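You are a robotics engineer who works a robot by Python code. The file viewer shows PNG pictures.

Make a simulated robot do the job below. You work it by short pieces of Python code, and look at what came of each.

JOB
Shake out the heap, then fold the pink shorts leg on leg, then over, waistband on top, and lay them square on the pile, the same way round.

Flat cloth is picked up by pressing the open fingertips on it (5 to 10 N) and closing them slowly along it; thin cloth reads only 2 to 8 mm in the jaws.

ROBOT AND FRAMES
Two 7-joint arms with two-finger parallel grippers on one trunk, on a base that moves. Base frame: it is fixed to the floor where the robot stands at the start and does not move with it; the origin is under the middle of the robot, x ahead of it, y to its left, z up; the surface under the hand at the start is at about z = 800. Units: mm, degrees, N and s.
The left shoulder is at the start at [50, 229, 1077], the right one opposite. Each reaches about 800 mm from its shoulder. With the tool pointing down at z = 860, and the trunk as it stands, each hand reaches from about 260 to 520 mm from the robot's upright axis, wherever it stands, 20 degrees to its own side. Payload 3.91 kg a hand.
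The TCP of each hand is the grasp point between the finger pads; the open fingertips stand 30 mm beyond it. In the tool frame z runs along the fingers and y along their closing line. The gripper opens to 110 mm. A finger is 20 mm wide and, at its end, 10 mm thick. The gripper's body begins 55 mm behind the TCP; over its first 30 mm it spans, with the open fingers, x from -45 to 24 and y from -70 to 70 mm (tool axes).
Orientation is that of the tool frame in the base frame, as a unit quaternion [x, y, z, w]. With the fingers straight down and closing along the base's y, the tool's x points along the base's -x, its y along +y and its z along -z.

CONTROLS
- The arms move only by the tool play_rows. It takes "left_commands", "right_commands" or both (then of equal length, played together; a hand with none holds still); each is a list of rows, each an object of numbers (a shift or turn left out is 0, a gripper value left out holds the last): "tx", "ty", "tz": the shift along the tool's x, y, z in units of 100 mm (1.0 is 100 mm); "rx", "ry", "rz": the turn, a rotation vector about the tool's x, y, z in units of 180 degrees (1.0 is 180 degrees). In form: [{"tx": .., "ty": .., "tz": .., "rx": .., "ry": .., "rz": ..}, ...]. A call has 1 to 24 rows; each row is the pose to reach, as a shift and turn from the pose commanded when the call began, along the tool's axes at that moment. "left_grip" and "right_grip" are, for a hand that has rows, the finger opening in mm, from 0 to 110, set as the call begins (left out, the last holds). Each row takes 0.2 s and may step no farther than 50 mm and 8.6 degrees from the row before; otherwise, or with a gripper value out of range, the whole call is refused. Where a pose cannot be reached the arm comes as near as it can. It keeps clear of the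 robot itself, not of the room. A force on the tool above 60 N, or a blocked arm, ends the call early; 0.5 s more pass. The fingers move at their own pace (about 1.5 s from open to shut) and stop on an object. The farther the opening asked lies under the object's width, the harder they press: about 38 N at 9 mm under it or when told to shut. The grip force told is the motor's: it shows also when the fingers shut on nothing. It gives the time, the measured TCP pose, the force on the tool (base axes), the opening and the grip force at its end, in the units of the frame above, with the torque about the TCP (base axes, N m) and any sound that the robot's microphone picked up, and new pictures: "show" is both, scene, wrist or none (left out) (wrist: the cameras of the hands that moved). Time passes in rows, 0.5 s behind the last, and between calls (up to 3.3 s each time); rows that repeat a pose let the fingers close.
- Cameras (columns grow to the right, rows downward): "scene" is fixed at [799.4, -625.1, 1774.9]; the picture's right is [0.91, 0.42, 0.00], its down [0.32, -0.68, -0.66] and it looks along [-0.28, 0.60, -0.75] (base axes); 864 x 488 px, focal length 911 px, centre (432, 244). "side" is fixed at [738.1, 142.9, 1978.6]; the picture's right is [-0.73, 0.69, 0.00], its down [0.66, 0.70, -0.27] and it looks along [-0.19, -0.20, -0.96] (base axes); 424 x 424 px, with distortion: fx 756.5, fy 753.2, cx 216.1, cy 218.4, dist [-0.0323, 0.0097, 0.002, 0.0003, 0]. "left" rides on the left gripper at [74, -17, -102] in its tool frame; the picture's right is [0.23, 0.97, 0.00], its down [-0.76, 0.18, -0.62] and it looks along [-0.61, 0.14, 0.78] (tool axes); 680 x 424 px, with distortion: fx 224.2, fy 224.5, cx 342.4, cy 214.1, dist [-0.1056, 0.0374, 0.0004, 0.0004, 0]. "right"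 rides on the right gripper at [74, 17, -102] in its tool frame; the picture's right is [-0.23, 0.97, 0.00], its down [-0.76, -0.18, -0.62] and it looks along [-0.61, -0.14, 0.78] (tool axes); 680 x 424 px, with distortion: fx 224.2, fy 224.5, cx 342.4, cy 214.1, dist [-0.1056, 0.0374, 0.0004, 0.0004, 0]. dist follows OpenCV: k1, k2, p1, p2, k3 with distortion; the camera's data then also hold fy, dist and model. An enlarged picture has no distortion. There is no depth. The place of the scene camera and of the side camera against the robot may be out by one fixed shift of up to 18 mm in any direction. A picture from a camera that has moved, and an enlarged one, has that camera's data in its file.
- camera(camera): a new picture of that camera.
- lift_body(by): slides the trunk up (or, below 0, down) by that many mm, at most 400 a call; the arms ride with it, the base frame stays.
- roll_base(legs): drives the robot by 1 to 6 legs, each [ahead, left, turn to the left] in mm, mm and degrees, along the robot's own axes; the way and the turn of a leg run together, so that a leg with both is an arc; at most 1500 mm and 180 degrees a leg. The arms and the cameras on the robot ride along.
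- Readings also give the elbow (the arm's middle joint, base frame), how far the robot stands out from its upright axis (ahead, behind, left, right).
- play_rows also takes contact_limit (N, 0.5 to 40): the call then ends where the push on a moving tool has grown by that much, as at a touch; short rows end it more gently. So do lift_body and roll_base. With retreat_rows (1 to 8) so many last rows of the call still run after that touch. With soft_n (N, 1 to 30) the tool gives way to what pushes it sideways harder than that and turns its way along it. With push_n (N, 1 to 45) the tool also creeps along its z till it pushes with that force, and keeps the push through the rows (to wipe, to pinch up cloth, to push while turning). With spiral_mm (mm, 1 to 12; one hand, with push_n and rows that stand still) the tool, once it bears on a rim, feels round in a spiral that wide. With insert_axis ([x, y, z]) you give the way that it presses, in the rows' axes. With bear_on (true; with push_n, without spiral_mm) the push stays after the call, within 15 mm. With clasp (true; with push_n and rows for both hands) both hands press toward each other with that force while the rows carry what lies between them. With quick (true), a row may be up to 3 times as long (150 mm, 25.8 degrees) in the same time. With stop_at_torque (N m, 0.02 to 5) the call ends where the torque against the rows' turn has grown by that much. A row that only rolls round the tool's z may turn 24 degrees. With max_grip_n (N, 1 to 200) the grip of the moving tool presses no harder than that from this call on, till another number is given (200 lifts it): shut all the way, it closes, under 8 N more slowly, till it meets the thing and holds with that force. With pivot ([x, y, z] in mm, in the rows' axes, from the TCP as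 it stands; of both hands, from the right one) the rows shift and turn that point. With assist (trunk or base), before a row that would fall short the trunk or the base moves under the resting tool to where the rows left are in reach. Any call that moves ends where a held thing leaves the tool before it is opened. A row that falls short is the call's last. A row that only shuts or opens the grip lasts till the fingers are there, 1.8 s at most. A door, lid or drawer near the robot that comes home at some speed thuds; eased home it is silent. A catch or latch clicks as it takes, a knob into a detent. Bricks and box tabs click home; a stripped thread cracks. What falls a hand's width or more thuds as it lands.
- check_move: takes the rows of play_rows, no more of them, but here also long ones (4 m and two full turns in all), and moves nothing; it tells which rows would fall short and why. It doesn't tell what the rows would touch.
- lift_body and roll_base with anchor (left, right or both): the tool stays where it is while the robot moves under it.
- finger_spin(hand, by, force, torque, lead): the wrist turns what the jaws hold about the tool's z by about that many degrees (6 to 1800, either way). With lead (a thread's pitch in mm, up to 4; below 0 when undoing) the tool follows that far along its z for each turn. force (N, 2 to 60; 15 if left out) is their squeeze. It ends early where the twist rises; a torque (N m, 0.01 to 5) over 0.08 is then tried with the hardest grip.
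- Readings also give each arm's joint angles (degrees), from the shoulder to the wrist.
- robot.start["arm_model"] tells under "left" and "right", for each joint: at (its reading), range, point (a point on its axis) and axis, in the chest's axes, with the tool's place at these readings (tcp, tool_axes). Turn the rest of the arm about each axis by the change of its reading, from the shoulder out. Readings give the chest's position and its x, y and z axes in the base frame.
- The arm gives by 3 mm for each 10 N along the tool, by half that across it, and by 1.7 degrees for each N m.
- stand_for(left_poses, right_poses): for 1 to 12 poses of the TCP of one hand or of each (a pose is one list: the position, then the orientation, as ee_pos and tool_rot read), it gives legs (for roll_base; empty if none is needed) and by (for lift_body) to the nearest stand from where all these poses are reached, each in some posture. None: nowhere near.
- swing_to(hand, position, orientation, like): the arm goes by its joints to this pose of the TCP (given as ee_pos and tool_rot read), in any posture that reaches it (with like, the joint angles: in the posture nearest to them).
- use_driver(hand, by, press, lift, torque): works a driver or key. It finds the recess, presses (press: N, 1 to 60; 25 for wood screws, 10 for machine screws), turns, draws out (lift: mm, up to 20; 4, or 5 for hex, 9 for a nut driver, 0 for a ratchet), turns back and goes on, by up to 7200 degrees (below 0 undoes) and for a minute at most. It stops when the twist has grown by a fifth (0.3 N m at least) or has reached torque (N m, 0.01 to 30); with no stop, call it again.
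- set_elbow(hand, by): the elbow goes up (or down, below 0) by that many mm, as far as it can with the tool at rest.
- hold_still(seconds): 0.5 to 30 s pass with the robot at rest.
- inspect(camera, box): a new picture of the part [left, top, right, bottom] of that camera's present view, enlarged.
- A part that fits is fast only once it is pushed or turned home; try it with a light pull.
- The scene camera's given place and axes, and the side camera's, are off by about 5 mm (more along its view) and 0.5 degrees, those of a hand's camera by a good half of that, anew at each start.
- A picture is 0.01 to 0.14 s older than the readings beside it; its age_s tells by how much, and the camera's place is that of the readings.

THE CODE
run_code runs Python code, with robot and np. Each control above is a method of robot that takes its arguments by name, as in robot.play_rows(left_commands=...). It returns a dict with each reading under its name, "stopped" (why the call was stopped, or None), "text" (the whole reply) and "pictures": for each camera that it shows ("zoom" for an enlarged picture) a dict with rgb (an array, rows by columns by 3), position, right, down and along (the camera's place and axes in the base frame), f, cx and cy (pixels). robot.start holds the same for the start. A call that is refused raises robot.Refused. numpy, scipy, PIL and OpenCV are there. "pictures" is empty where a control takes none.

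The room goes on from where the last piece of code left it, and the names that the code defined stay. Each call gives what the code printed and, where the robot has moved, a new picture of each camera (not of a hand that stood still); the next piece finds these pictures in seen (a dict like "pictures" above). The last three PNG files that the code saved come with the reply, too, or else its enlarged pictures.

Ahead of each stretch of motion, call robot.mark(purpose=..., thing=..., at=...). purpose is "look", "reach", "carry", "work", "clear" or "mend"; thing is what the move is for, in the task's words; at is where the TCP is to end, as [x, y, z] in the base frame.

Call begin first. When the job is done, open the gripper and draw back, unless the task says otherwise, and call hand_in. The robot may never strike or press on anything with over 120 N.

Request:
begin()

```text
The code runs in /workdir/runs/start0.
time_s: 0.0
left_ee_pos: [394.8, 132.8, 1112.8]
left_tool_rot: [-0.001, 1.0, 0.002, 0.002]
left_force: [0.0, 0.0, 0.0]
left_moment: [0.0, 0.0, 0.0]
left_gripper_width: 110.0
left_grip_force: 0.1
left_joint angles: [132.2, 35.0, -101.5, 100.0, -54.4, 97.6, -116.0]
left_elbow: [249.1, 390.9, 1251.9]
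right_ee_pos: [376.5, -177.5, 1051.5]
right_tool_rot: [0.0, 1.0, 0.002, 0.002]
right_force: [0.0, 0.0, 0.0]
right_moment: [0.0, 0.0, 0.0]
right_gripper_width: 110.0
right_grip_force: 0.0
right_joint angles: [121.5, 47.3, -95.6, 113.3, -63.5, 97.4, -113.2]
right_elbow: [243.0, -442.9, 1192.8]
trunk travel left (down, up): [-297.0, 206.0]
robot x, y, heading: [-1.1, -3.1, 0.0]
stands out: [440.0, 300.0, 450.0, 500.0]
chest position: [-0.0, 0.0, 1076.7]
chest axes: [[1.0, 0.0, 0.0], [0.0, 1.0, 0.0], [0.0, 0.0, 1.0]]
at 0 s; pictures: scene, right, left, side
```

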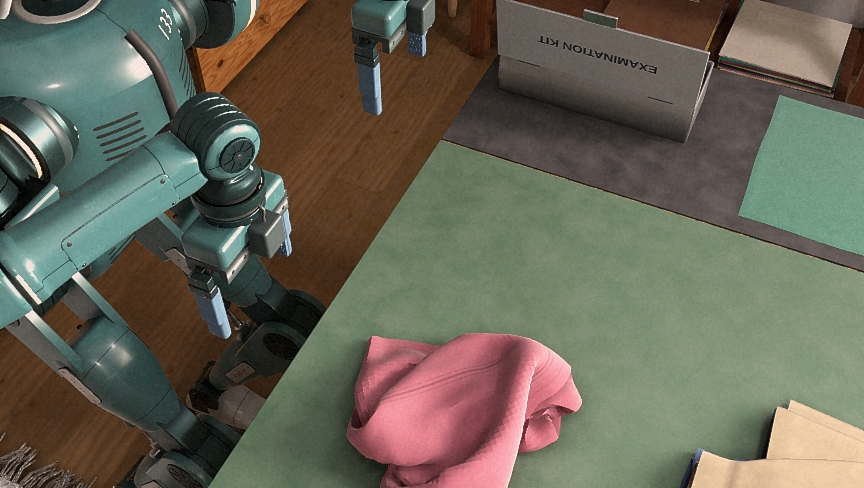

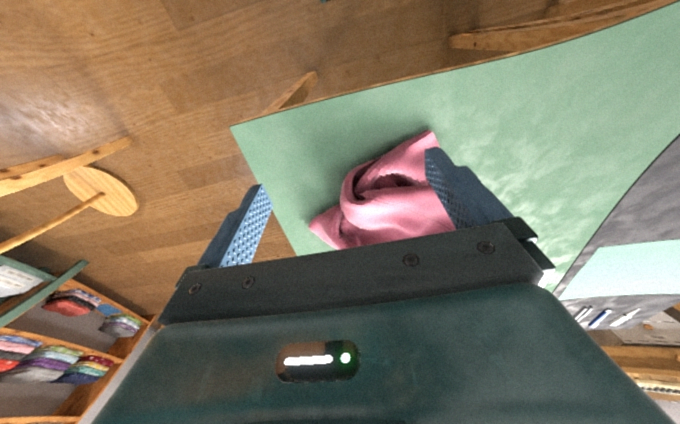

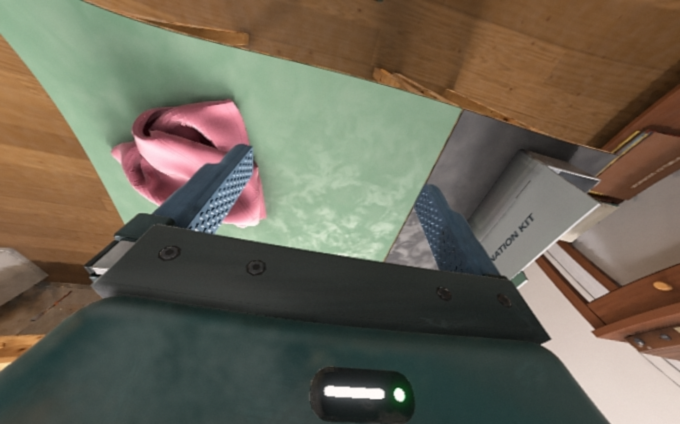

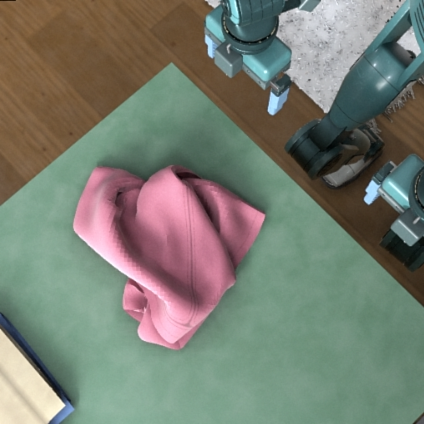

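```python
import numpy as np, cv2
from PIL import Image
print(robot.start.keys())
for k,v in robot.start['pictures'].items():
    print(k,{a:(b if a!='rgb' else b.shape) for a,b in v.items()})
print(robot.start['arm_model'])
r=robot.inspect(camera='side',box=[50,140,290,380]); print(r['text']); 
Image.fromarray(r['pictures']['zoom']['rgb']).save('a.png')
print({a:(b if a!='rgb' else b.shape) for a,b in r['pictures']['zoom'].items()})
r=robot.inspect(camera='scene',box=[320,300,620,488]); 
Image.fromarray(r['pictures']['zoom']['rgb']).save('b.png')
r=robot.inspect(camera='scene',box=[620,350,864,488]); 
Image.fromarray(r['pictures']['zoom']['rgb']).save('c.png')
```

```text
dict_keys(['stopped', 'text', 'time_s', 'left_ee_pos', 'left_tool_rot', 'left_force', 'left_moment', 'left_gripper_width', 'left_grip_force', 'left_joint angles', 'left_elbow', 'right_ee_pos', 'right_tool_rot', 'right_force', 'right_moment', 'right_gripper_width', 'right_grip_force', 'right_joint angles', 'right_elbow', 'trunk travel left (down, up)', 'robot x, y, heading', 'stands out', 'chest position', 'chest axes', 'pictures', 'arm_model'])
scene {'position': array([ 799.4, -625.1, 1774.9]), 'right': array([0.9076, 0.4199, 0.    ]), 'down': array([ 0.3164, -0.684 , -0.6573]), 'along': array([-0.276 ,  0.5966, -0.7536]), 'f': 910.6, 'cx': 432.0, 'cy': 244.0, 'age_s': 0.039, 'rgb': (488, 864, 3)}
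right {'position': array([ 302.2, -161. , 1153.6]), 'right': array([0.2278, 0.9737, 0.0034]), 'down': array([ 0.7587, -0.1797,  0.6262]), 'along': array([ 0.6103, -0.14  , -0.7797]), 'f': 224.2, 'cx': 342.4, 'cy': 214.1, 'fy': 224.5, 'dist': array([-0.1056,  0.0374,  0.0004,  0.0004,  0.    ]), 'model': 'radial', 'age_s': 0.023, 'rgb': (424, 680, 3)}
left {'position': array([ 321. ,  115.4, 1215.3]), 'right': array([-0.2294,  0.9733,  0.001 ]), 'down': array([0.7583, 0.178 , 0.6272]), 'along': array([ 0.6102,  0.1447, -0.7789]), 'f': 224.2, 'cx': 342.4, 'cy': 214.1, 'fy': 224.5, 'dist': array([-0.1056,  0.0374,  0.0004,  0.0004,  0.    ]), 'model': 'radial', 'age_s': 0.026, 'rgb': (424, 680, 3)}
side {'position': array([ 738.1,  142.9, 1978.6]), 'right': array([-0.7257,  0.688 ,  0.    ]), 'down': array([ 0.6626,  0.6988, -0.2694]), 'along': array([-0.1853, -0.1955, -0.963 ]), 'f': 756.5, 'cx': 216.1, 'cy': 218.4, 'fy': 753.2, 'dist': array([-0.0323,  0.0097,  0.002 ,  0.0003,  0.    ]), 'model': 'radial', 'age_s': 0.04, 'rgb': (424, 424, 3)}
{'left': {'at': [132.16, 34.99, -101.49, 99.99, -54.37, 97.58, -116.02], 'range': [[-66.0, 170.0], [-23.0, 147.0], [-147.0, 147.0], [2.0, 144.0], [-164.0, 164.0], [-115.0, 115.0], [-172.0, 172.0]], 'point': [[50.0, 164.6, 0.0], [50.0, 229.0, 0.0], [106.5, 282.3, 51.1], [249.3, 390.7, 175.1], [305.0, 313.8, 199.2], [394.1, 132.2, 225.9], [394.3, 132.4, 170.9]], 'axis': [[0.0, -1.0, 0.0], [-0.6712, 0.0, 0.7413], [-0.6073, -0.5735, -0.5499], [0.5731, 0.1632, -0.8031], [-0.4365, 0.8902, -0.1306], [0.8976, 0.4409, 0.0047], [-0.0036, -0.0033, 1.0]], 'slides': [False, False, False, False, False, False, False], 'tcp': [394.8, 132.8, 35.9], 'tool_axes': [[-1.0, -0.0025, -0.0036], [-0.0025, 1.0, 0.0032], [0.0036, 0.0033, -1.0]]}, 'right': {'at':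 [121.47, 47.28, -95.59, 113.34, -63.52, 97.42, -113.17], 'range': [[-66.0, 170.0], [-23.0, 147.0], [-147.0, 147.0], [2.0, 144.0], [-164.0, 164.0], [-115.0, 115.0], [-172.0, 172.0]], 'point': [[50.0, -164.6, 0.0], [50.0, -229.0, 0.0], [103.8, -297.3, 32.9], [242.9, -443.2, 115.8], [296.3, -363.9, 137.5], [375.9, -178.1, 164.7], [376.0, -177.9, 109.8]], 'axis': [[0.0, -1.0, 0.0], [0.522, 0.0, -0.8529], [0.5787, -0.7347, 0.3541], [-0.4584, 0.0661, 0.8863], [0.39, 0.911, 0.1338], [-0.9192, 0.3938, -0.0017], [0.0033, 0.0036, -1.0]], 'slides': [False, False, False, False, False, False, False], 'tcp': [376.5, -177.4, -25.2], 'tool_axes': [[-1.0, 0.0004, -0.0033], [0.0004, 1.0, 0.0036], [0.0033, 0.0036, -1.0]]}}
1.76 times; it has an f, cx and cy of its own
{'position': array([ 738.1,  142.9, 1978.6]), 'right': array([-0.7257,  0.688 ,  0.    ]), 'down': array([ 0.6626,  0.6988, -0.2694]), 'along': array([-0.1853, -0.1955, -0.963 ]), 'f': 1328.0, 'cx': 293.2, 'cy': 138.6, 'age_s': 0.04, 'rgb': (424, 424, 3)}
at 0 s; pictures: a.png, b.png, c.png
```

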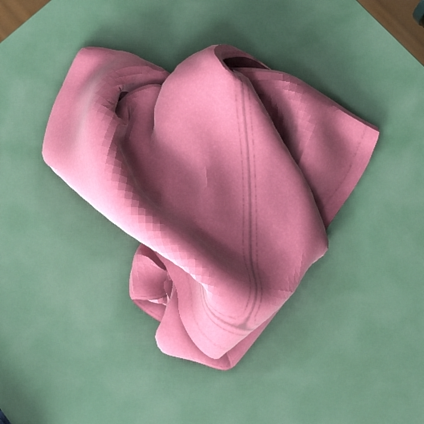

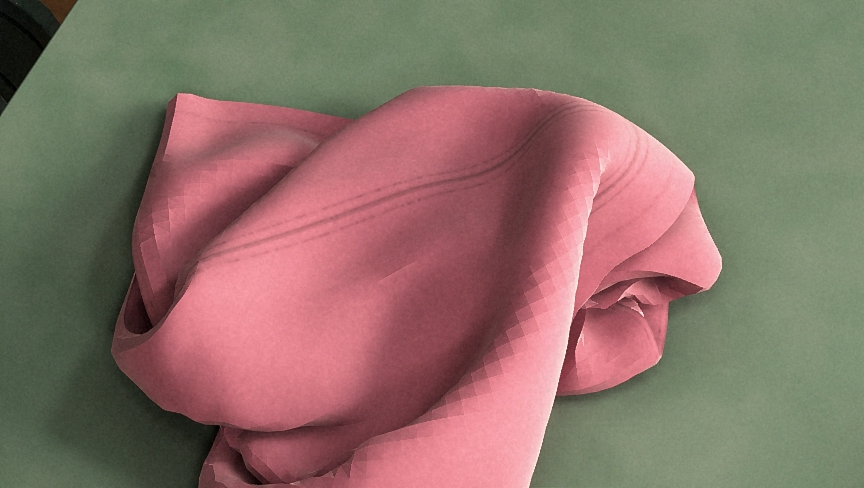

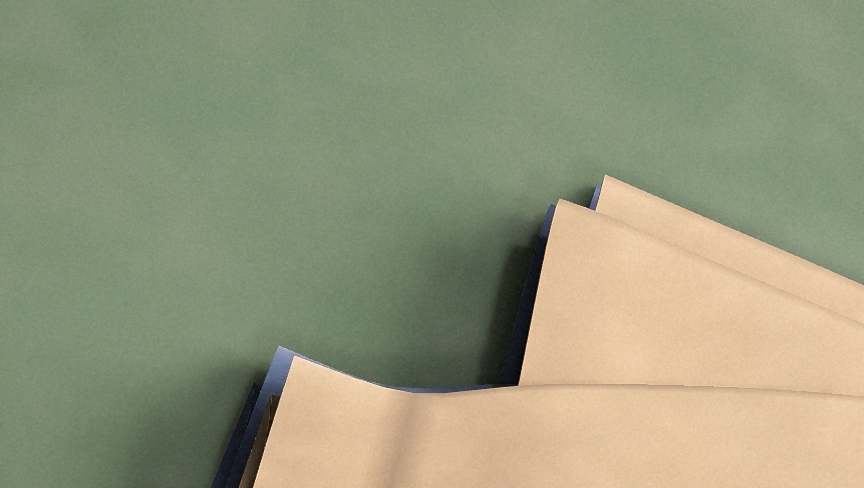

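```python
def proj(c,P):
    P=np.asarray(P,float); d=P-np.asarray(c['position'])
    z=d@np.asarray(c['along']); x=d@np.asarray(c['right'])/z; y=d@np.asarray(c['down'])/z
    if 'dist' in c and c['dist'] is not None:
        k1,k2,p1,p2,k3=c['dist']; r2=x*x+y*y; s=1+k1*r2+k2*r2*r2+k3*r2**3
        x,y=x*s+2*p1*x*y+p2*(r2+2*x*x), y*s+p1*(r2+2*y*y)+2*p2*x*y
    u=c['cx']+c['f']*x; v=c['cy']+c.get('fy',c['f'])*y
    u=np.where(z>0,u,-1e4)
    return np.stack([u,v],-1)
def ray(c,uv):
    K=np.array([[c['f'],0,c['cx']],[0,c.get('fy',c['f']),c['cy']],[0,0,1.]])
    D=np.asarray(c.get('dist',np.zeros(5)),float)
    p=cv2.undistortPointsIter(np.array([[uv]],float),K,D,None,None,(3,100,1e-9))[0,0]
    d=np.asarray(c['along'])+p[0]*np.asarray(c['right'])+p[1]*np.asarray(c['down'])
    return np.asarray(c['position'],float),d/np.linalg.norm(d)
def onz(c,uv,z=800):
    o,d=ray(c,uv); return o+d*(z-o[2])/d[2]
def tri(*obs):
    A=np.zeros((3,3));b=np.zeros(3);R=[]
    for c,uv in obs:
        o,d=ray(c,uv);M=np.eye(3)-np.outer(d,d);A+=M;b+=M@o;R.append((o,M))
    p=np.linalg.solve(A,b); return p.round(1),[round(float(np.linalg.norm(M@(p-o))),1) for o,M in R]
def ortho(c,z=800,xr=(200,1100),yr=(-650,450),s=1.0,grid=100):
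    # up = +x, left=+y
    xs=np.arange(xr[1],xr[0],-1/s); ys=np.arange(yr[1],yr[0],-1/s)
    Y,X=np.meshgrid(ys,xs); P=np.stack([X,Y,np.full_like(X,z)],-1)
    uv=proj(c,P).astype(np.float32)
    im=cv2.remap(np.ascontiguousarray(c['rgb']),uv[...,0],uv[...,1],cv2.INTER_CUBIC)
    if grid:
        ov=im.copy()
        for x in range(int(np.ceil(xr[0]/grid)*grid),xr[1]+1,grid):
            v=int((xr[1]-x)*s); cv2.line(ov,(0,v),(im.shape[1],v),(255,255,255),1)
        for y in range(int(np.ceil(yr[0]/grid)*grid),yr[1]+1,grid):
            u=int((yr[1]-y)*s); cv2.line(ov,(u,0),(u,im.shape[0]),(255,255,255),1)
        im=cv2.addWeighted(ov,.3,im,.7,0)
        for x in range(int(np.ceil(xr[0]/grid)*grid),xr[1]+1,grid):
            cv2.putText(im,str(x),(2,int((xr[1]-x)*s)-2),0,.4,(255,255,0),1)
        for y in range(int(np.ceil(yr[0]/grid)*grid),yr[1]+1,grid):
            cv2.putText(im,str(y),(int((yr[1]-y)*s)+2,12),0,.4,(255,255,0),1)
    return im
def save(im,n): Image.fromarray(im).save(n)
S=robot.start['pictures']
save(ortho(S['scene']),'a.png'); save(ortho(S['side']),'b.png'); save(ortho(S['left']),'c.png')
print(tri((S['scene'],(371,336)),(S['side'],(265,214)),(S['left'],(233,100)),(S['right'],(432,130))))
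print(tri((S['side'],(172,62)),(S['right'],(230,127))))
print(tri((S['scene'],(442,140)),(S['left'],(463,110))))
print(tri((S['scene'],(699,449)),(S['side'],(73,409))))
```

```text
(array([443.2, -45.8, 809.9]), [7.2, 7.7, 5.2, 4.2])
(array([ 368.1, -361.1,  787.6]), [3.2, 3.2])
(array([364.6, 349.6, 799.8]), [1.4, 1.4])
(array([868.9, -24.7, 819. ]), [4.4, 4.4])
at 0 s; pictures: a.png, b.png, c.png
```

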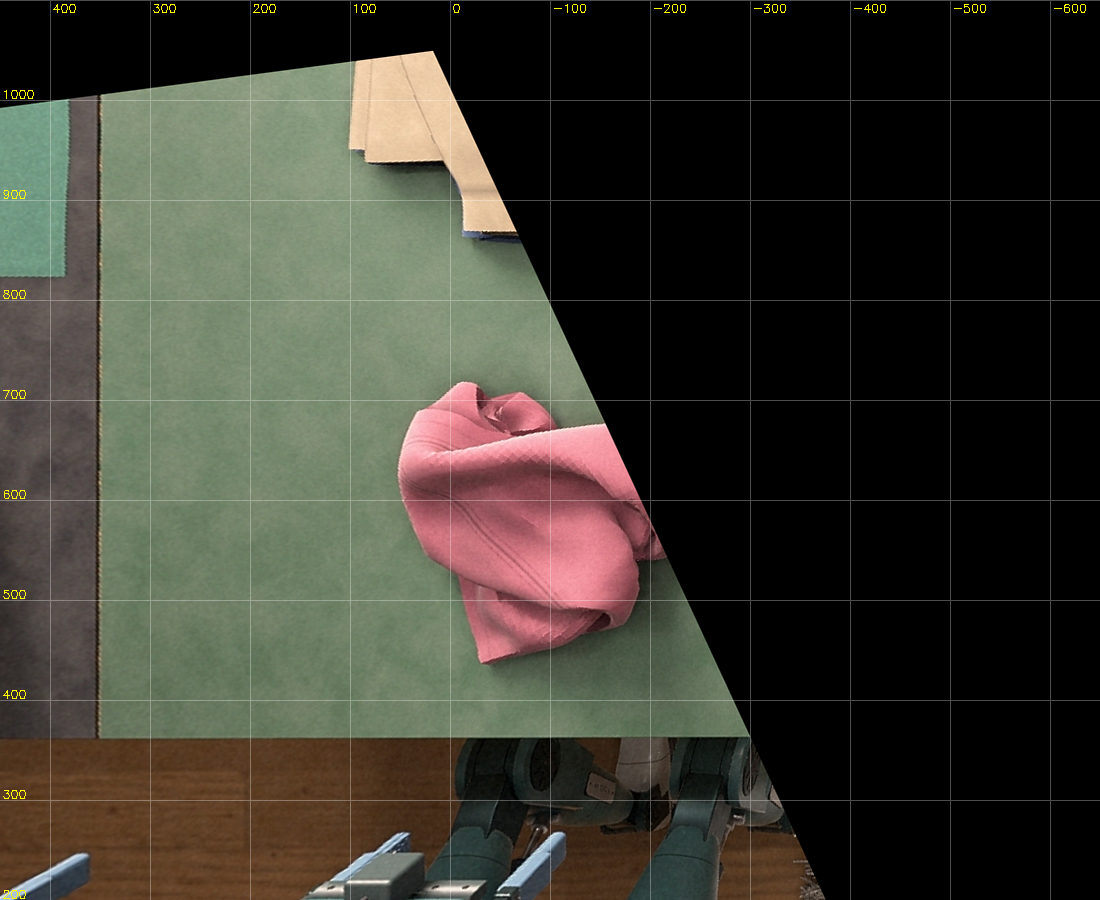

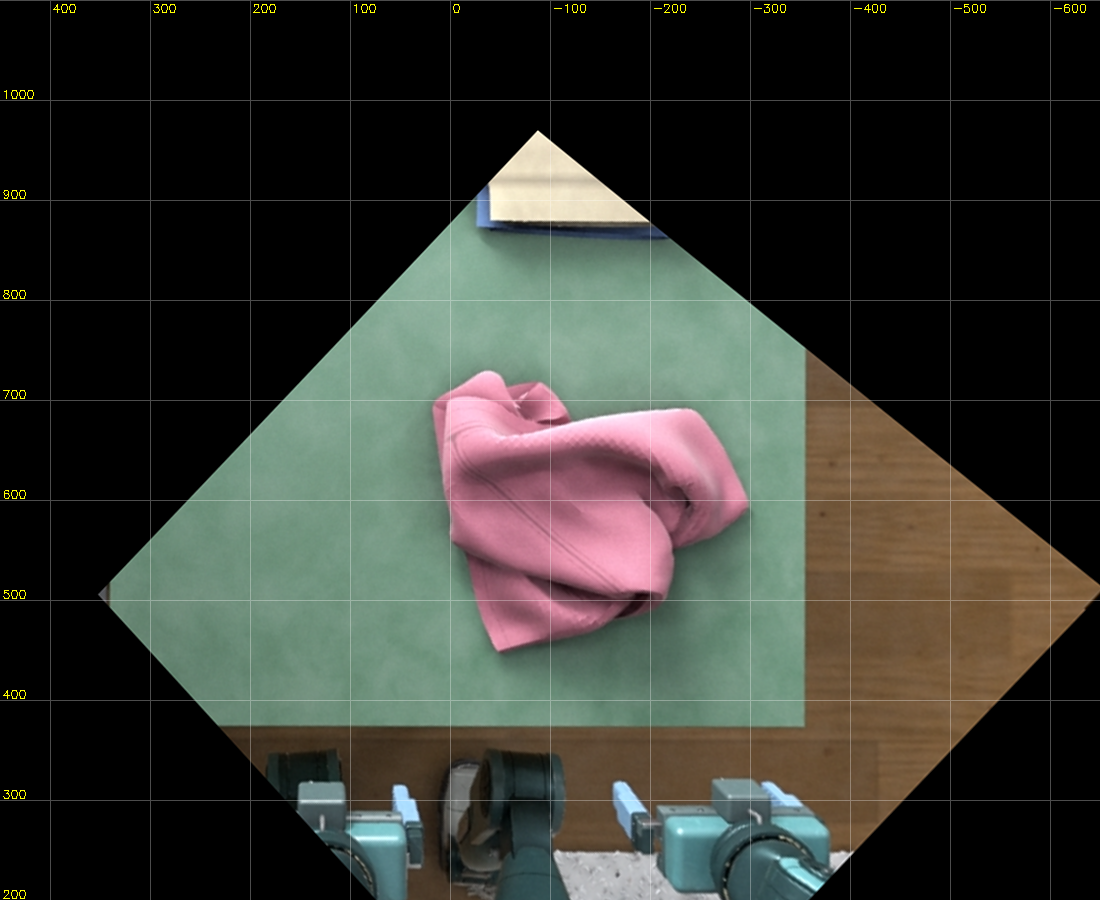

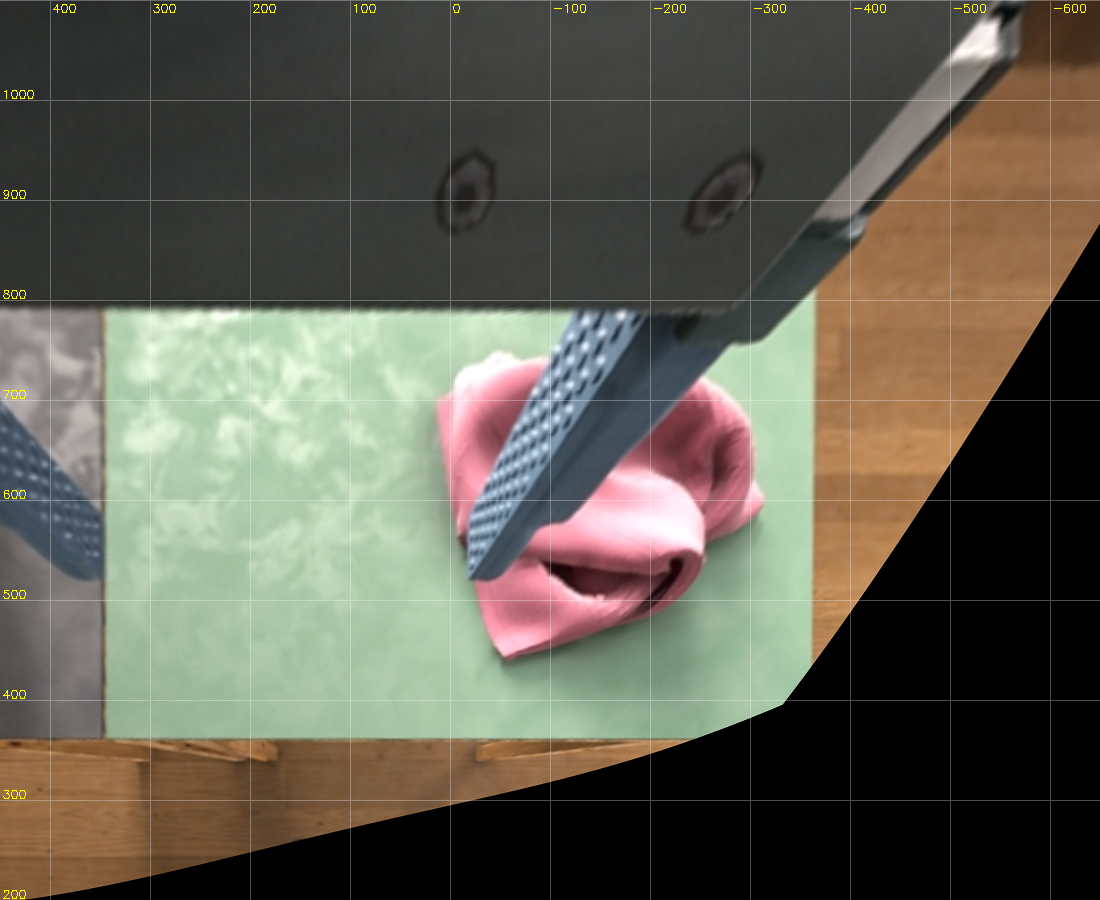

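```python
def zoom(cam,box,up=1):
    c=robot.inspect(camera=cam,box=[int(b) for b in box])['pictures']['zoom']
    return c
def mosaic(cam,box,n=2):
    l,t,r,b=box; w=(r-l)/n;h=(b-t)/n
    rows=[]
    for j in range(n):
        rows.append(np.hstack([zoom(cam,[l+i*w,t+j*h,l+(i+1)*w,t+(j+1)*h])['rgb'] for i in range(n)]))
    return np.vstack(rows)
save(mosaic('side',[66,155,276,365],3),'a.png')
save(mosaic('scene',[320,326,608,488],2),'b.png')
save(np.hstack([zoom('right',[295,115,465,255])['rgb'],zoom('left',[100,90,280,235])['rgb']]),'c.png')
```

```text
at 0 s; pictures: a.png, b.png, c.png
```

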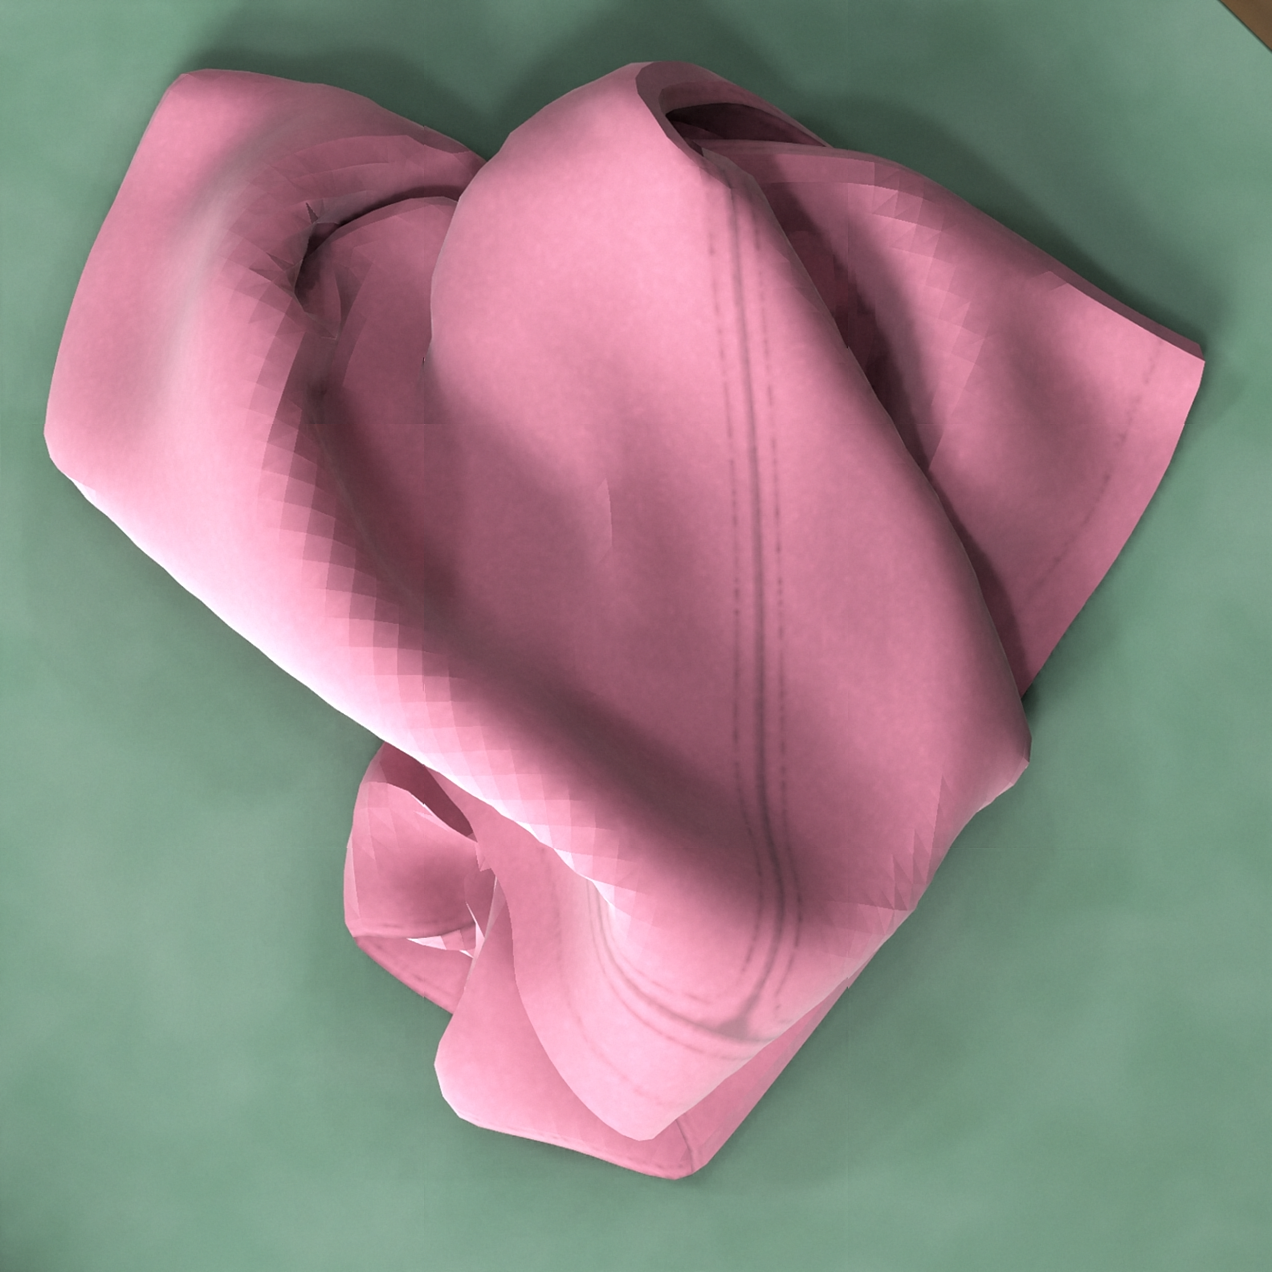

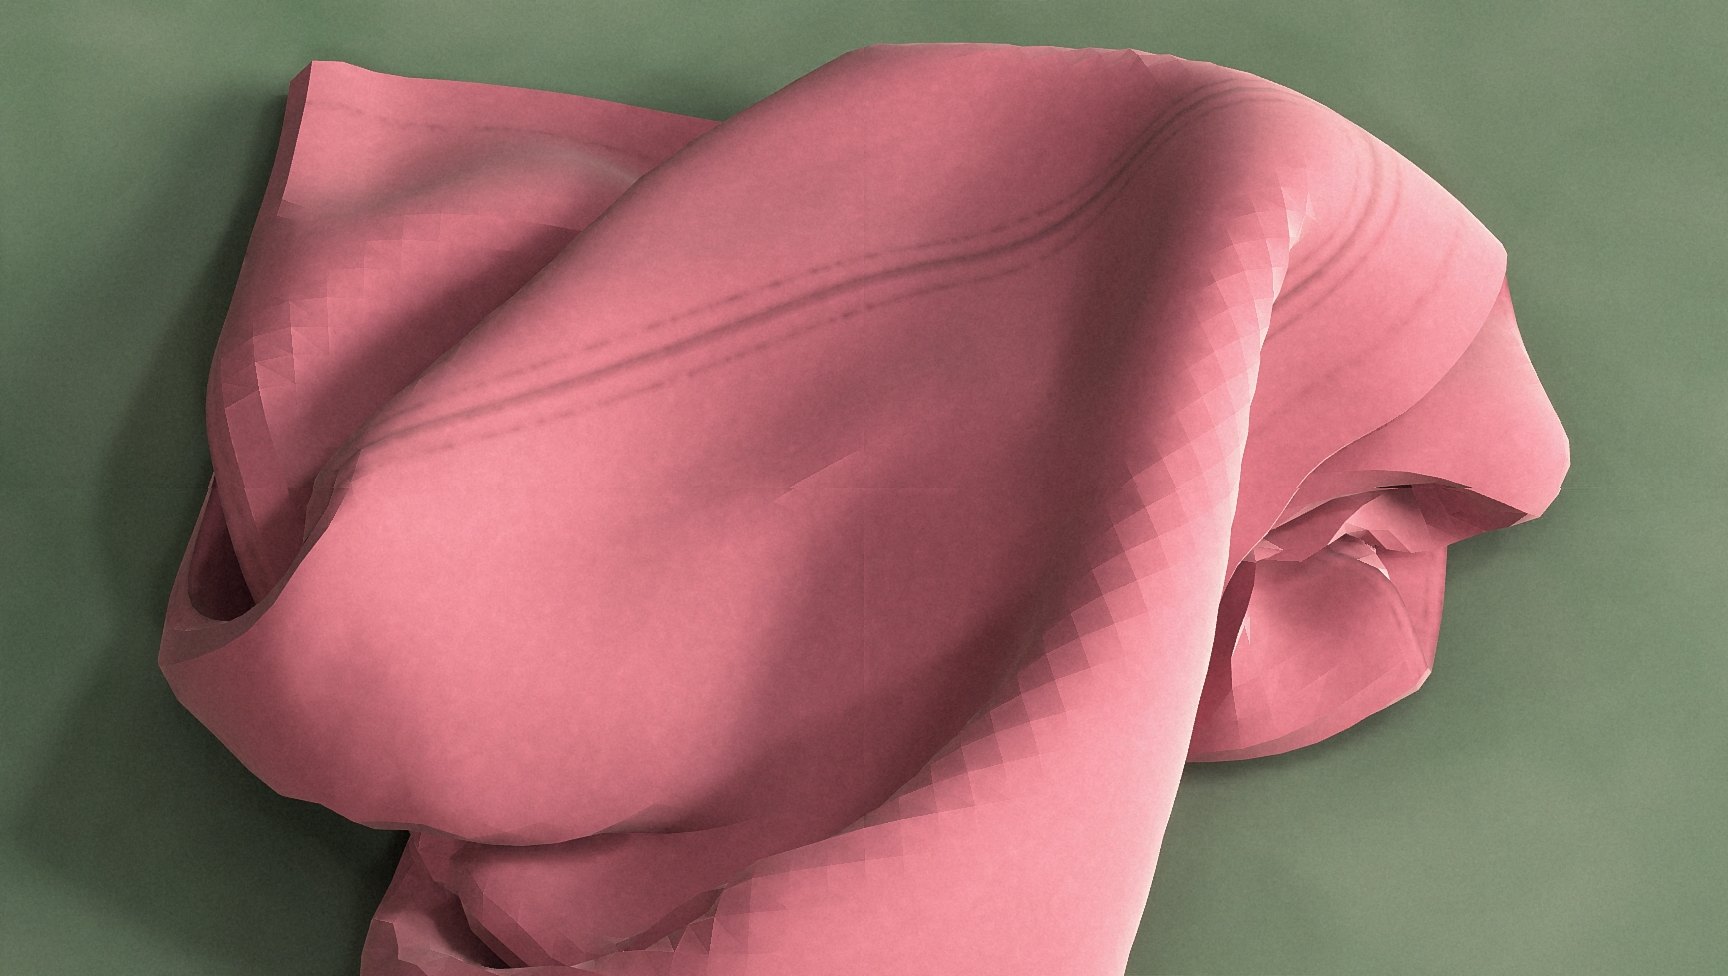

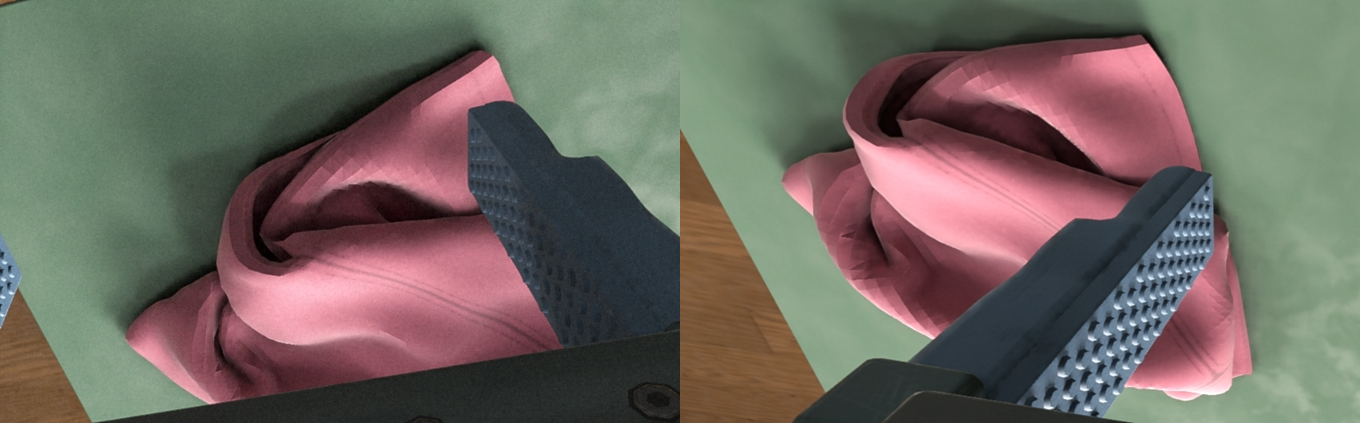

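```python
a=ortho(S['right'],z=0,xr=(-600,2200),yr=(-2200,900),s=0.35,grid=200); save(a,'a.png')
save(np.hstack([ortho(S['side'],z=0,xr=(-600,1200),yr=(-1100,600),s=0.4,grid=200),ortho(S['scene'],z=0,xr=(-600,1200),yr=(-600,1100),s=0.4,grid=200)]),'b.png')
save(mosaic('right',[0,0,680,424],2),'c.png')
def sm(u,v): return (66+u*210/1272,155+v*210/1272)
def cm(u,v): return (320+u/6,326+v/6)
for n,a,b in [('hemcorner',(1204,358),(313,62)),('crotch',(735,185),(360,447)),('tip',(645,1138),(1506,255)),('c3',(355,936),(1432,670)),('c4',(440,1070),(1545,515)),('b',(1030,760),(865,48)),('bb',(913,908),(1130,50)),('crease',(608,500),(835,467))]:
    print(n,tri((S['side'],sm(*a)),(S['scene'],cm(*b))))
```

```text
hemcorner (array([450.6, -44.6, 821.9]), [3.7, 3.7])
crotch (array([ 517.9, -151. ,  872.3]), [3.2, 3.2])
tip (array([697. ,   6.8, 835.4]), [2.6, 2.6])
c3 (array([714.8, -82.6, 824.2]), [3.2, 3.2])
c4 (array([722.9, -42. , 826.5]), [2.3, 2.3])
b (array([558.8,   2.6, 830.3]), [4.7, 4.7])
bb (array([611.2,  12.3, 849.5]), [2.2, 2.2])
crease (array([ 598.3, -113.2,  865.4]), [1.2, 1.2])
at 0 s; pictures: a.png, b.png, c.png
```

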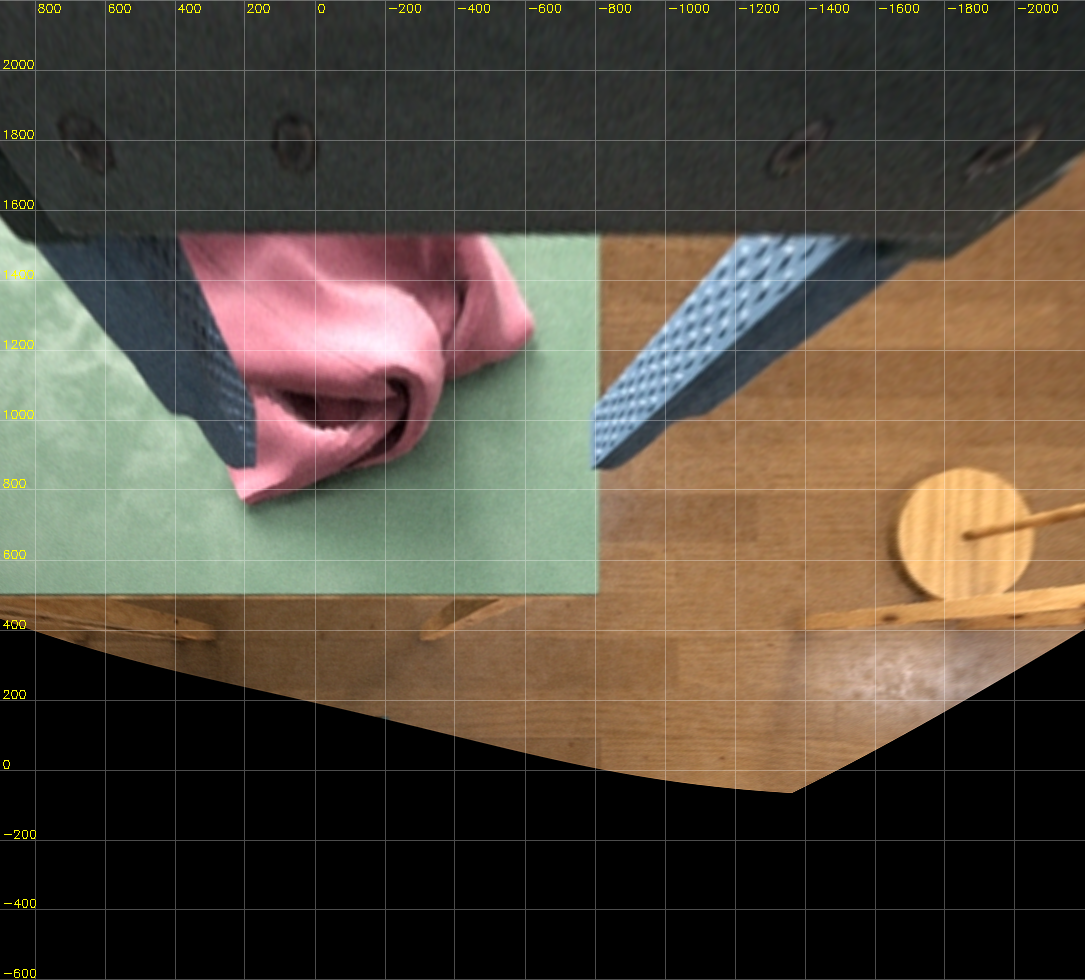

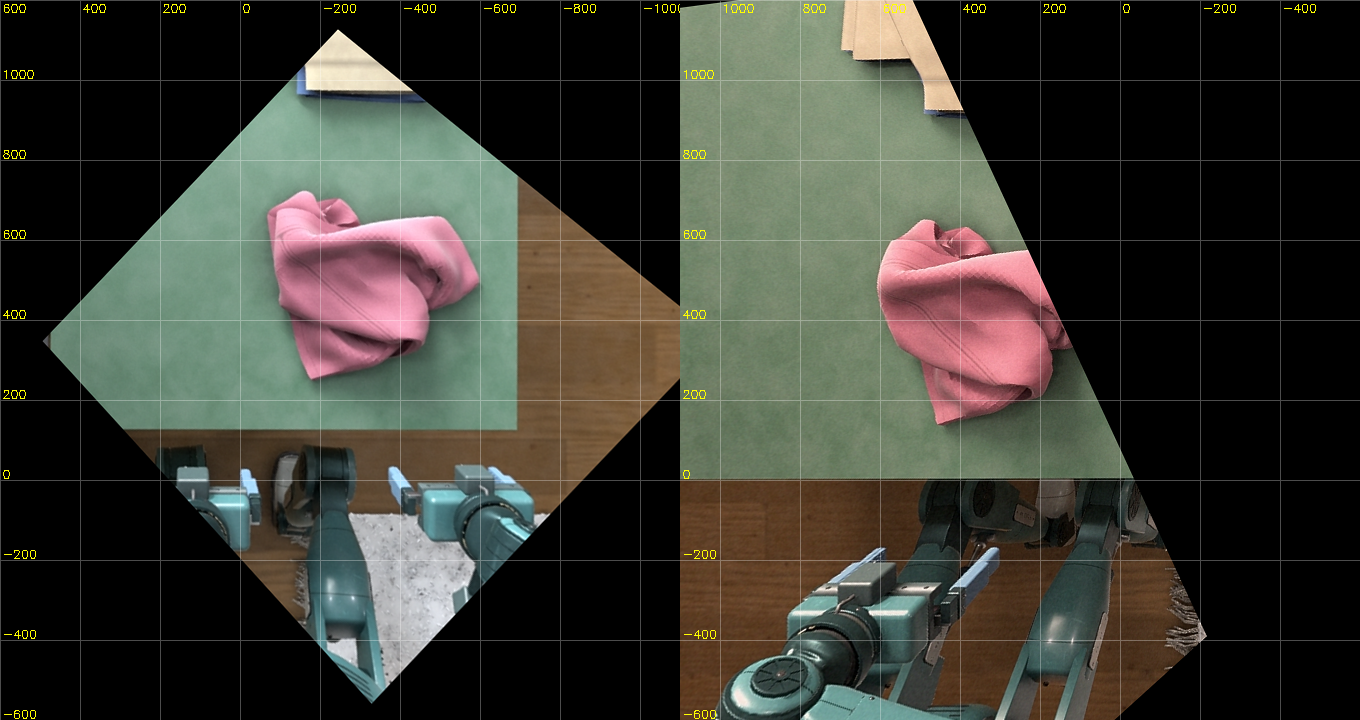

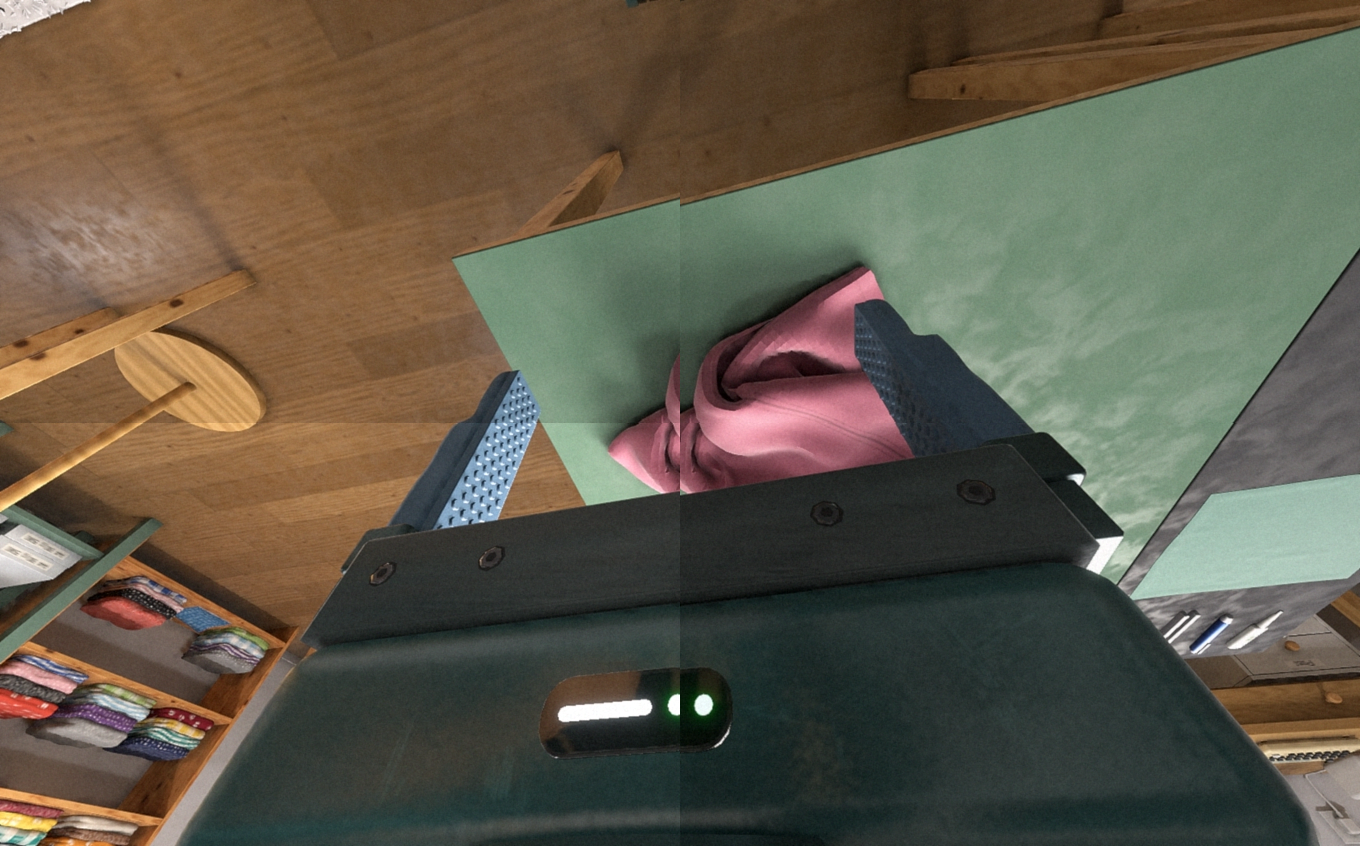

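```python
from scipy.spatial.transform import Rotation as Rot, Slerp
from scipy.optimize import least_squares
AM=robot.start['arm_model']
def fk(h,q,full=False):
    m=AM[h]; R=np.eye(3); t=np.zeros(3); pts=[]
    for i in range(7):
        p=np.array(m['point'][i]); pts.append(R@p+t)
        Ri=Rot.from_rotvec(np.array(m['axis'][i])*np.radians(q[i]-m['at'][i])).as_matrix()
        t=R@(p-Ri@p)+t; R=R@Ri
    P=R@np.array(m['tcp'])+t; Rt=R@np.array(m['tool_axes']).T
    return (P,Rt,pts) if full else (P,Rt)
def ik(h,P,Rm,q0=None,marg=3):
    m=AM[h]; lo=np.array(m['range'])[:,0]+marg; hi=np.array(m['range'])[:,1]-marg
    q0=np.clip(np.array(m['at'] if q0 is None else q0,float),lo+.1,hi-.1)
    def f(q):
        p,R=fk(h,q); return np.r_[p-P,200*Rot.from_matrix(R@Rm.T).as_rotvec(),0.01*(q-q0)]
    s=least_squares(f,q0,bounds=(lo,hi),max_nfev=60)
    return s.x,np.linalg.norm(s.fun[:6])
DOWN=np.array([[-1,0,0],[0,1,0],[0,0,-1.]])
def ori(yaw=0,pitch=0,roll=0):
    # yaw about z; pitch>0: fingers lean forward; roll: about the tool's z
    return (Rot.from_euler('z',yaw,degrees=True)*Rot.from_euler('y',-pitch,degrees=True)).as_matrix()@DOWN@Rot.from_euler('z',roll,degrees=True).as_matrix()
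def Q(R): return Rot.from_matrix(R).as_quat()
ST=dict(robot.start)
def upd(r):
    for k,v in r.items():
        if k not in('pictures','text'): ST[k]=v
    return r
def pose(h): return np.array(ST[h+'_ee_pos'],float),Rot.from_quat(ST[h+'_tool_rot']).as_matrix()
def row(p0,R0,p,R):
    t=R0.T@(np.asarray(p,float)-p0)/100; rv=Rot.from_matrix(R0.T@R).as_rotvec()/np.pi
    return dict(tx=float(t[0]),ty=float(t[1]),tz=float(t[2]),rx=float(rv[0]),ry=float(rv[1]),rz=float(rv[2]))
def chk(h,poses):
    p0,R0=pose(h); return robot.check_move(**{h+'_commands':[row(p0,R0,p,R) for p,R in poses]})['text']
for x in (550,600,650,700):
    print(x,chk('left',[([x,100,860],ori())]), ik('left',np.array([x,100,860-1077]),ori())[1].round(1))
for x in (700,750,800):
    print(x,chk('left',[([x,150,860],ori(0,45))]), ik('left',np.array([x,150,860-1077]),ori(0,45))[1].round(1))
for uv in [(178,112),(190,262),(196,90),(150,210)]:
    o,d=ray(S['scene'],uv); print(uv,[ (o+d*(y-o[1])/d[1]).round() for y in (-100,0,100)])
save(zoom('scene',[0,0,400,488])['rgb'],'a.png')
```

```text
550 every row is in reach 0.0
600 every row is in reach 0.0
650 left hand would fall short: row 1 (row 1: the arm is stretched; short by 4.0 mm and 0.0 degrees; no clear posture reaches the last pose from here; it does with the base 100.0 mm ahead and 0.0 to the left; it does with the tool turned by [0.0, -15.0, 0.0] degrees about the base axes; with assist the robot looks for a place from which the rows are in reach) 2.2
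700 left hand would fall short: row 1 (row 1: the arm is stretched; short by 67.0 mm and 0.0 degrees; no clear posture reaches the last pose from here; it does with the base 100.0 mm ahead and 0.0 to the left; with assist the robot looks for a place from which the rows are in reach) 37.8
700 every row is in reach 0.0
750 every row is in reach 0.0
800 left hand would fall short: row 1 (row 1: the arm is stretched; short by 21.0 mm and 2.0 degrees; no clear posture reaches the last pose from here; it does with the base 100.0 mm ahead and 0.0 to the left; with assist the robot looks for a place from which the rows are in reach) 12.9
(178, 112) [array([ 278., -100., 1177.]), array([ 178.,    0., 1064.]), array([ 79., 100., 950.])]
(190, 262) [array([ 230., -100.,  921.]), array([122.,   0., 759.]), array([ 14., 100., 596.])]
(196, 90) [array([ 308., -100., 1216.]), array([ 214.,    0., 1109.]), array([ 121.,  100., 1003.])]
(150, 210) [array([ 192., -100.,  997.]), array([ 77.,   0., 849.]), array([-39., 100., 701.])]
at 0 s; pictures: scene, side, a.png
```

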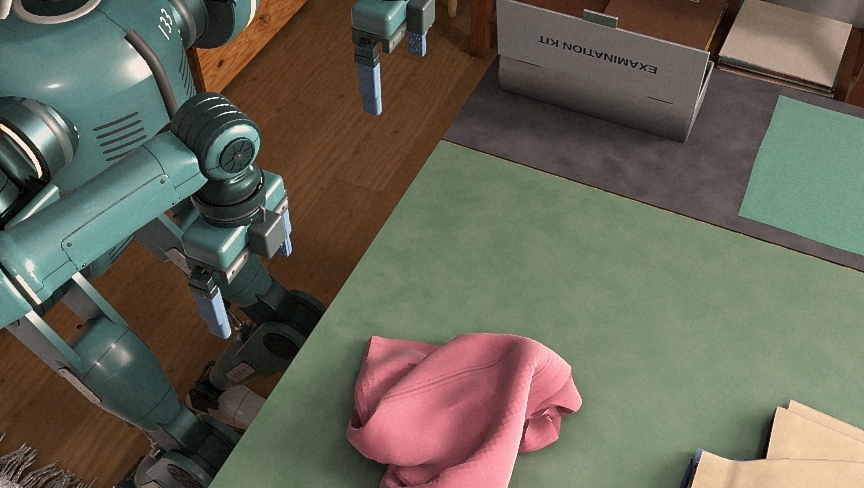

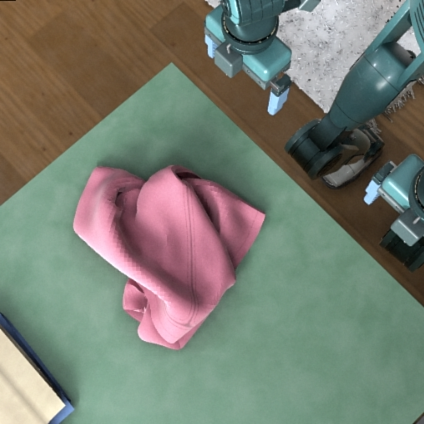

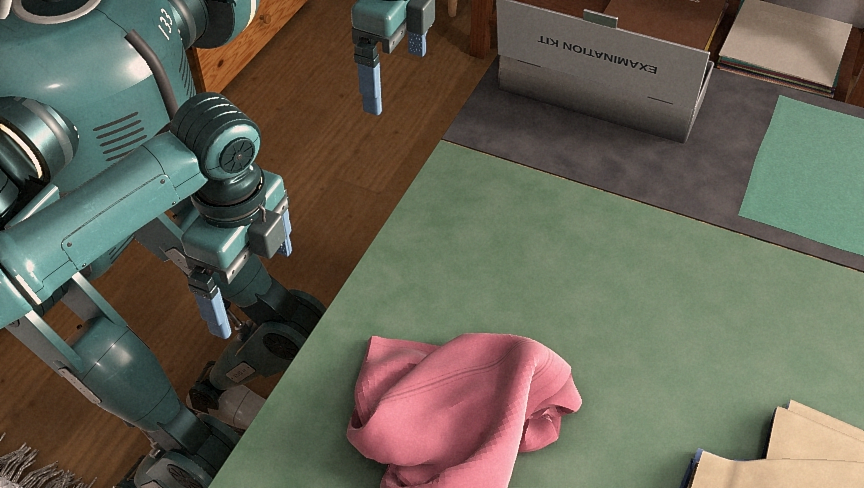

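```python
from scipy.interpolate import PchipInterpolator
def o2(z,x):
    z=np.array(z,float); z/=np.linalg.norm(z); x=np.array(x,float); x-=z*(x@z); x/=np.linalg.norm(x)
    return np.c_[x,np.cross(z,x),z]
def dense(h,wps,n=400):
    p0,R0=pose(h); P=[p0]+[np.array(w[0],float) for w in wps]; Rs=[R0]
    for w in wps: Rs.append(Rs[-1] if w[1] is None else w[1])
    return np.array(P),Rot.from_matrix(np.array(Rs))
def plan(paths,step=40,rstep=7.5,ease=True,nmin=2):
    D={h:dense(h,w) for h,w in paths.items()}
    K=len(next(iter(paths.values())))
    seg=np.zeros(K)
    for h,(P,Rs) in D.items():
        seg=np.maximum(seg,np.maximum(np.linalg.norm(np.diff(P,axis=0),axis=1)/step,np.degrees((Rs[:-1].inv()*Rs[1:]).magnitude())/rstep))
    seg=np.maximum(seg,1e-3); T=np.r_[0,np.cumsum(seg)]
    n=max(nmin,int(np.ceil(T[-1]))+(1 if ease else 0))
    while True:
        w=np.ones(n)
        if ease and n>=4: w[0]=w[-1]=0.5
        t=np.clip(np.cumsum(w)/w.sum()*T[-1],0,T[-1]); out={}; ok=True
        for h,(P,Rs) in D.items():
            pp=PchipInterpolator(T,P)(t); rr=Slerp(T,Rs)(t)
            if np.linalg.norm(np.diff(np.vstack([P[0],pp]),axis=0),axis=1).max()>min(48,step*1.35): ok=False
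            out[h]=[(pp[i],rr[i].as_matrix()) for i in range(n)]
        if ok: return out
        n+=1
def show(r,hs=('left','right')):
    print('t',r.get('time_s'),'stopped',r.get('stopped'),'base',r.get('robot x, y, heading'),'chest',r.get('chest position'))
    for h in hs: print(' ',h,r[h+'_ee_pos'],'z',pose(h)[1][:,2].round(2),'x',pose(h)[1][:,0].round(2),'F',r[h+'_force'],'w',r[h+'_gripper_width'],'g',r[h+'_grip_force'],'q',np.round(r[h+'_joint angles']).astype(int).tolist(),'elb',r[h+'_elbow'])
    for l in r['text'].split('\n'):
        if any(k in l.lower() for k in('sound','short','heard','thud','slip','left the')): print('  !',l)
def check(pl):
    n=len(next(iter(pl.values()))); idx=np.unique(np.linspace(0,n-1,min(n,24)).round().astype(int))
    a={}
    for h,L in pl.items():
        p0,R0=pose(h); a[h+'_commands']=[row(p0,R0,*L[i]) for i in idx]
    return robot.check_move(**a)['text']
def play(pl,grip={},quiet=False,**kw):
    n=len(next(iter(pl.values()))); k=int(np.ceil(n/24)); 
    for ch in np.array_split(np.arange(n),k):
        a={}
        for h,L in pl.items():
            p0,R0=pose(h); a[h+'_commands']=[row(p0,R0,*L[i]) for i in ch]
            if h in grip and ch[0]==0: a[h+'_grip']=grip[h]
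        r=upd(robot.play_rows(**a,**kw))
        if r['stopped']: break
    if not quiet: show(r,list(pl))
    return r
def go(paths,grip={},step=40,rstep=7.5,force=False,**kw):
    pl=plan(paths,step,rstep); c=check(pl)
    if 'every row is in reach' not in c:
        print(c)
        if not force: raise RuntimeError('not in reach')
    return play(pl,grip,**kw)
def cam(n): return robot.camera(camera=n)['pictures'][n]
robot.mark(purpose='reach',thing='pink shorts (heap), waistband',at=[700,-30,1010])
r=upd(robot.roll_base(legs=[[150,0,0]])); show(r); print(r['stands out'])
r=go({'left':[([700,-10,1010],ori(90))]})
c=cam('left'); save(ortho(c,z=825,xr=(450,1300),yr=(-400,400),s=1.2),'a.png')
```

```text
t 1.6 stopped None base [150.3, 2.0, -0.3] chest [149.1, 0.0, 1076.8]
  left [544.0, 132.8, 1112.6] z [ 0.  0. -1.] x [-1. -0. -0.] F [0.1, 0.2, -0.2] w 110.0 g 0.1 q [132, 35, -102, 100, -54, 98, -116] elb [397.9, 390.8, 1251.9]
  right [525.8, -177.3, 1051.6] z [ 0.  0. -1.] x [-1.  0. -0.] F [0.0, -0.1, 0.0] w 110.0 g 0.1 q [122, 47, -96, 113, -64, 97, -113] elb [391.9, -443.1, 1193.1]
[440.0, 300.0, 450.0, 500.0]
t 4.8 stopped None base [150.8, -0.9, -0.2] chest [149.4, 0.1, 1077.1]
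  left [700.4, -9.9, 1009.8] z [-0.01 -0.   -1.  ] x [ 0. -1. -0.] F [-0.1, 0.0, -0.1] w 110.0 g 0.1 q [116, -3, -118, 50, -51, 87, -44] elb [479.9, 193.3, 1206.2]
at 5 s; pictures: scene, right, left, side, a.png
```

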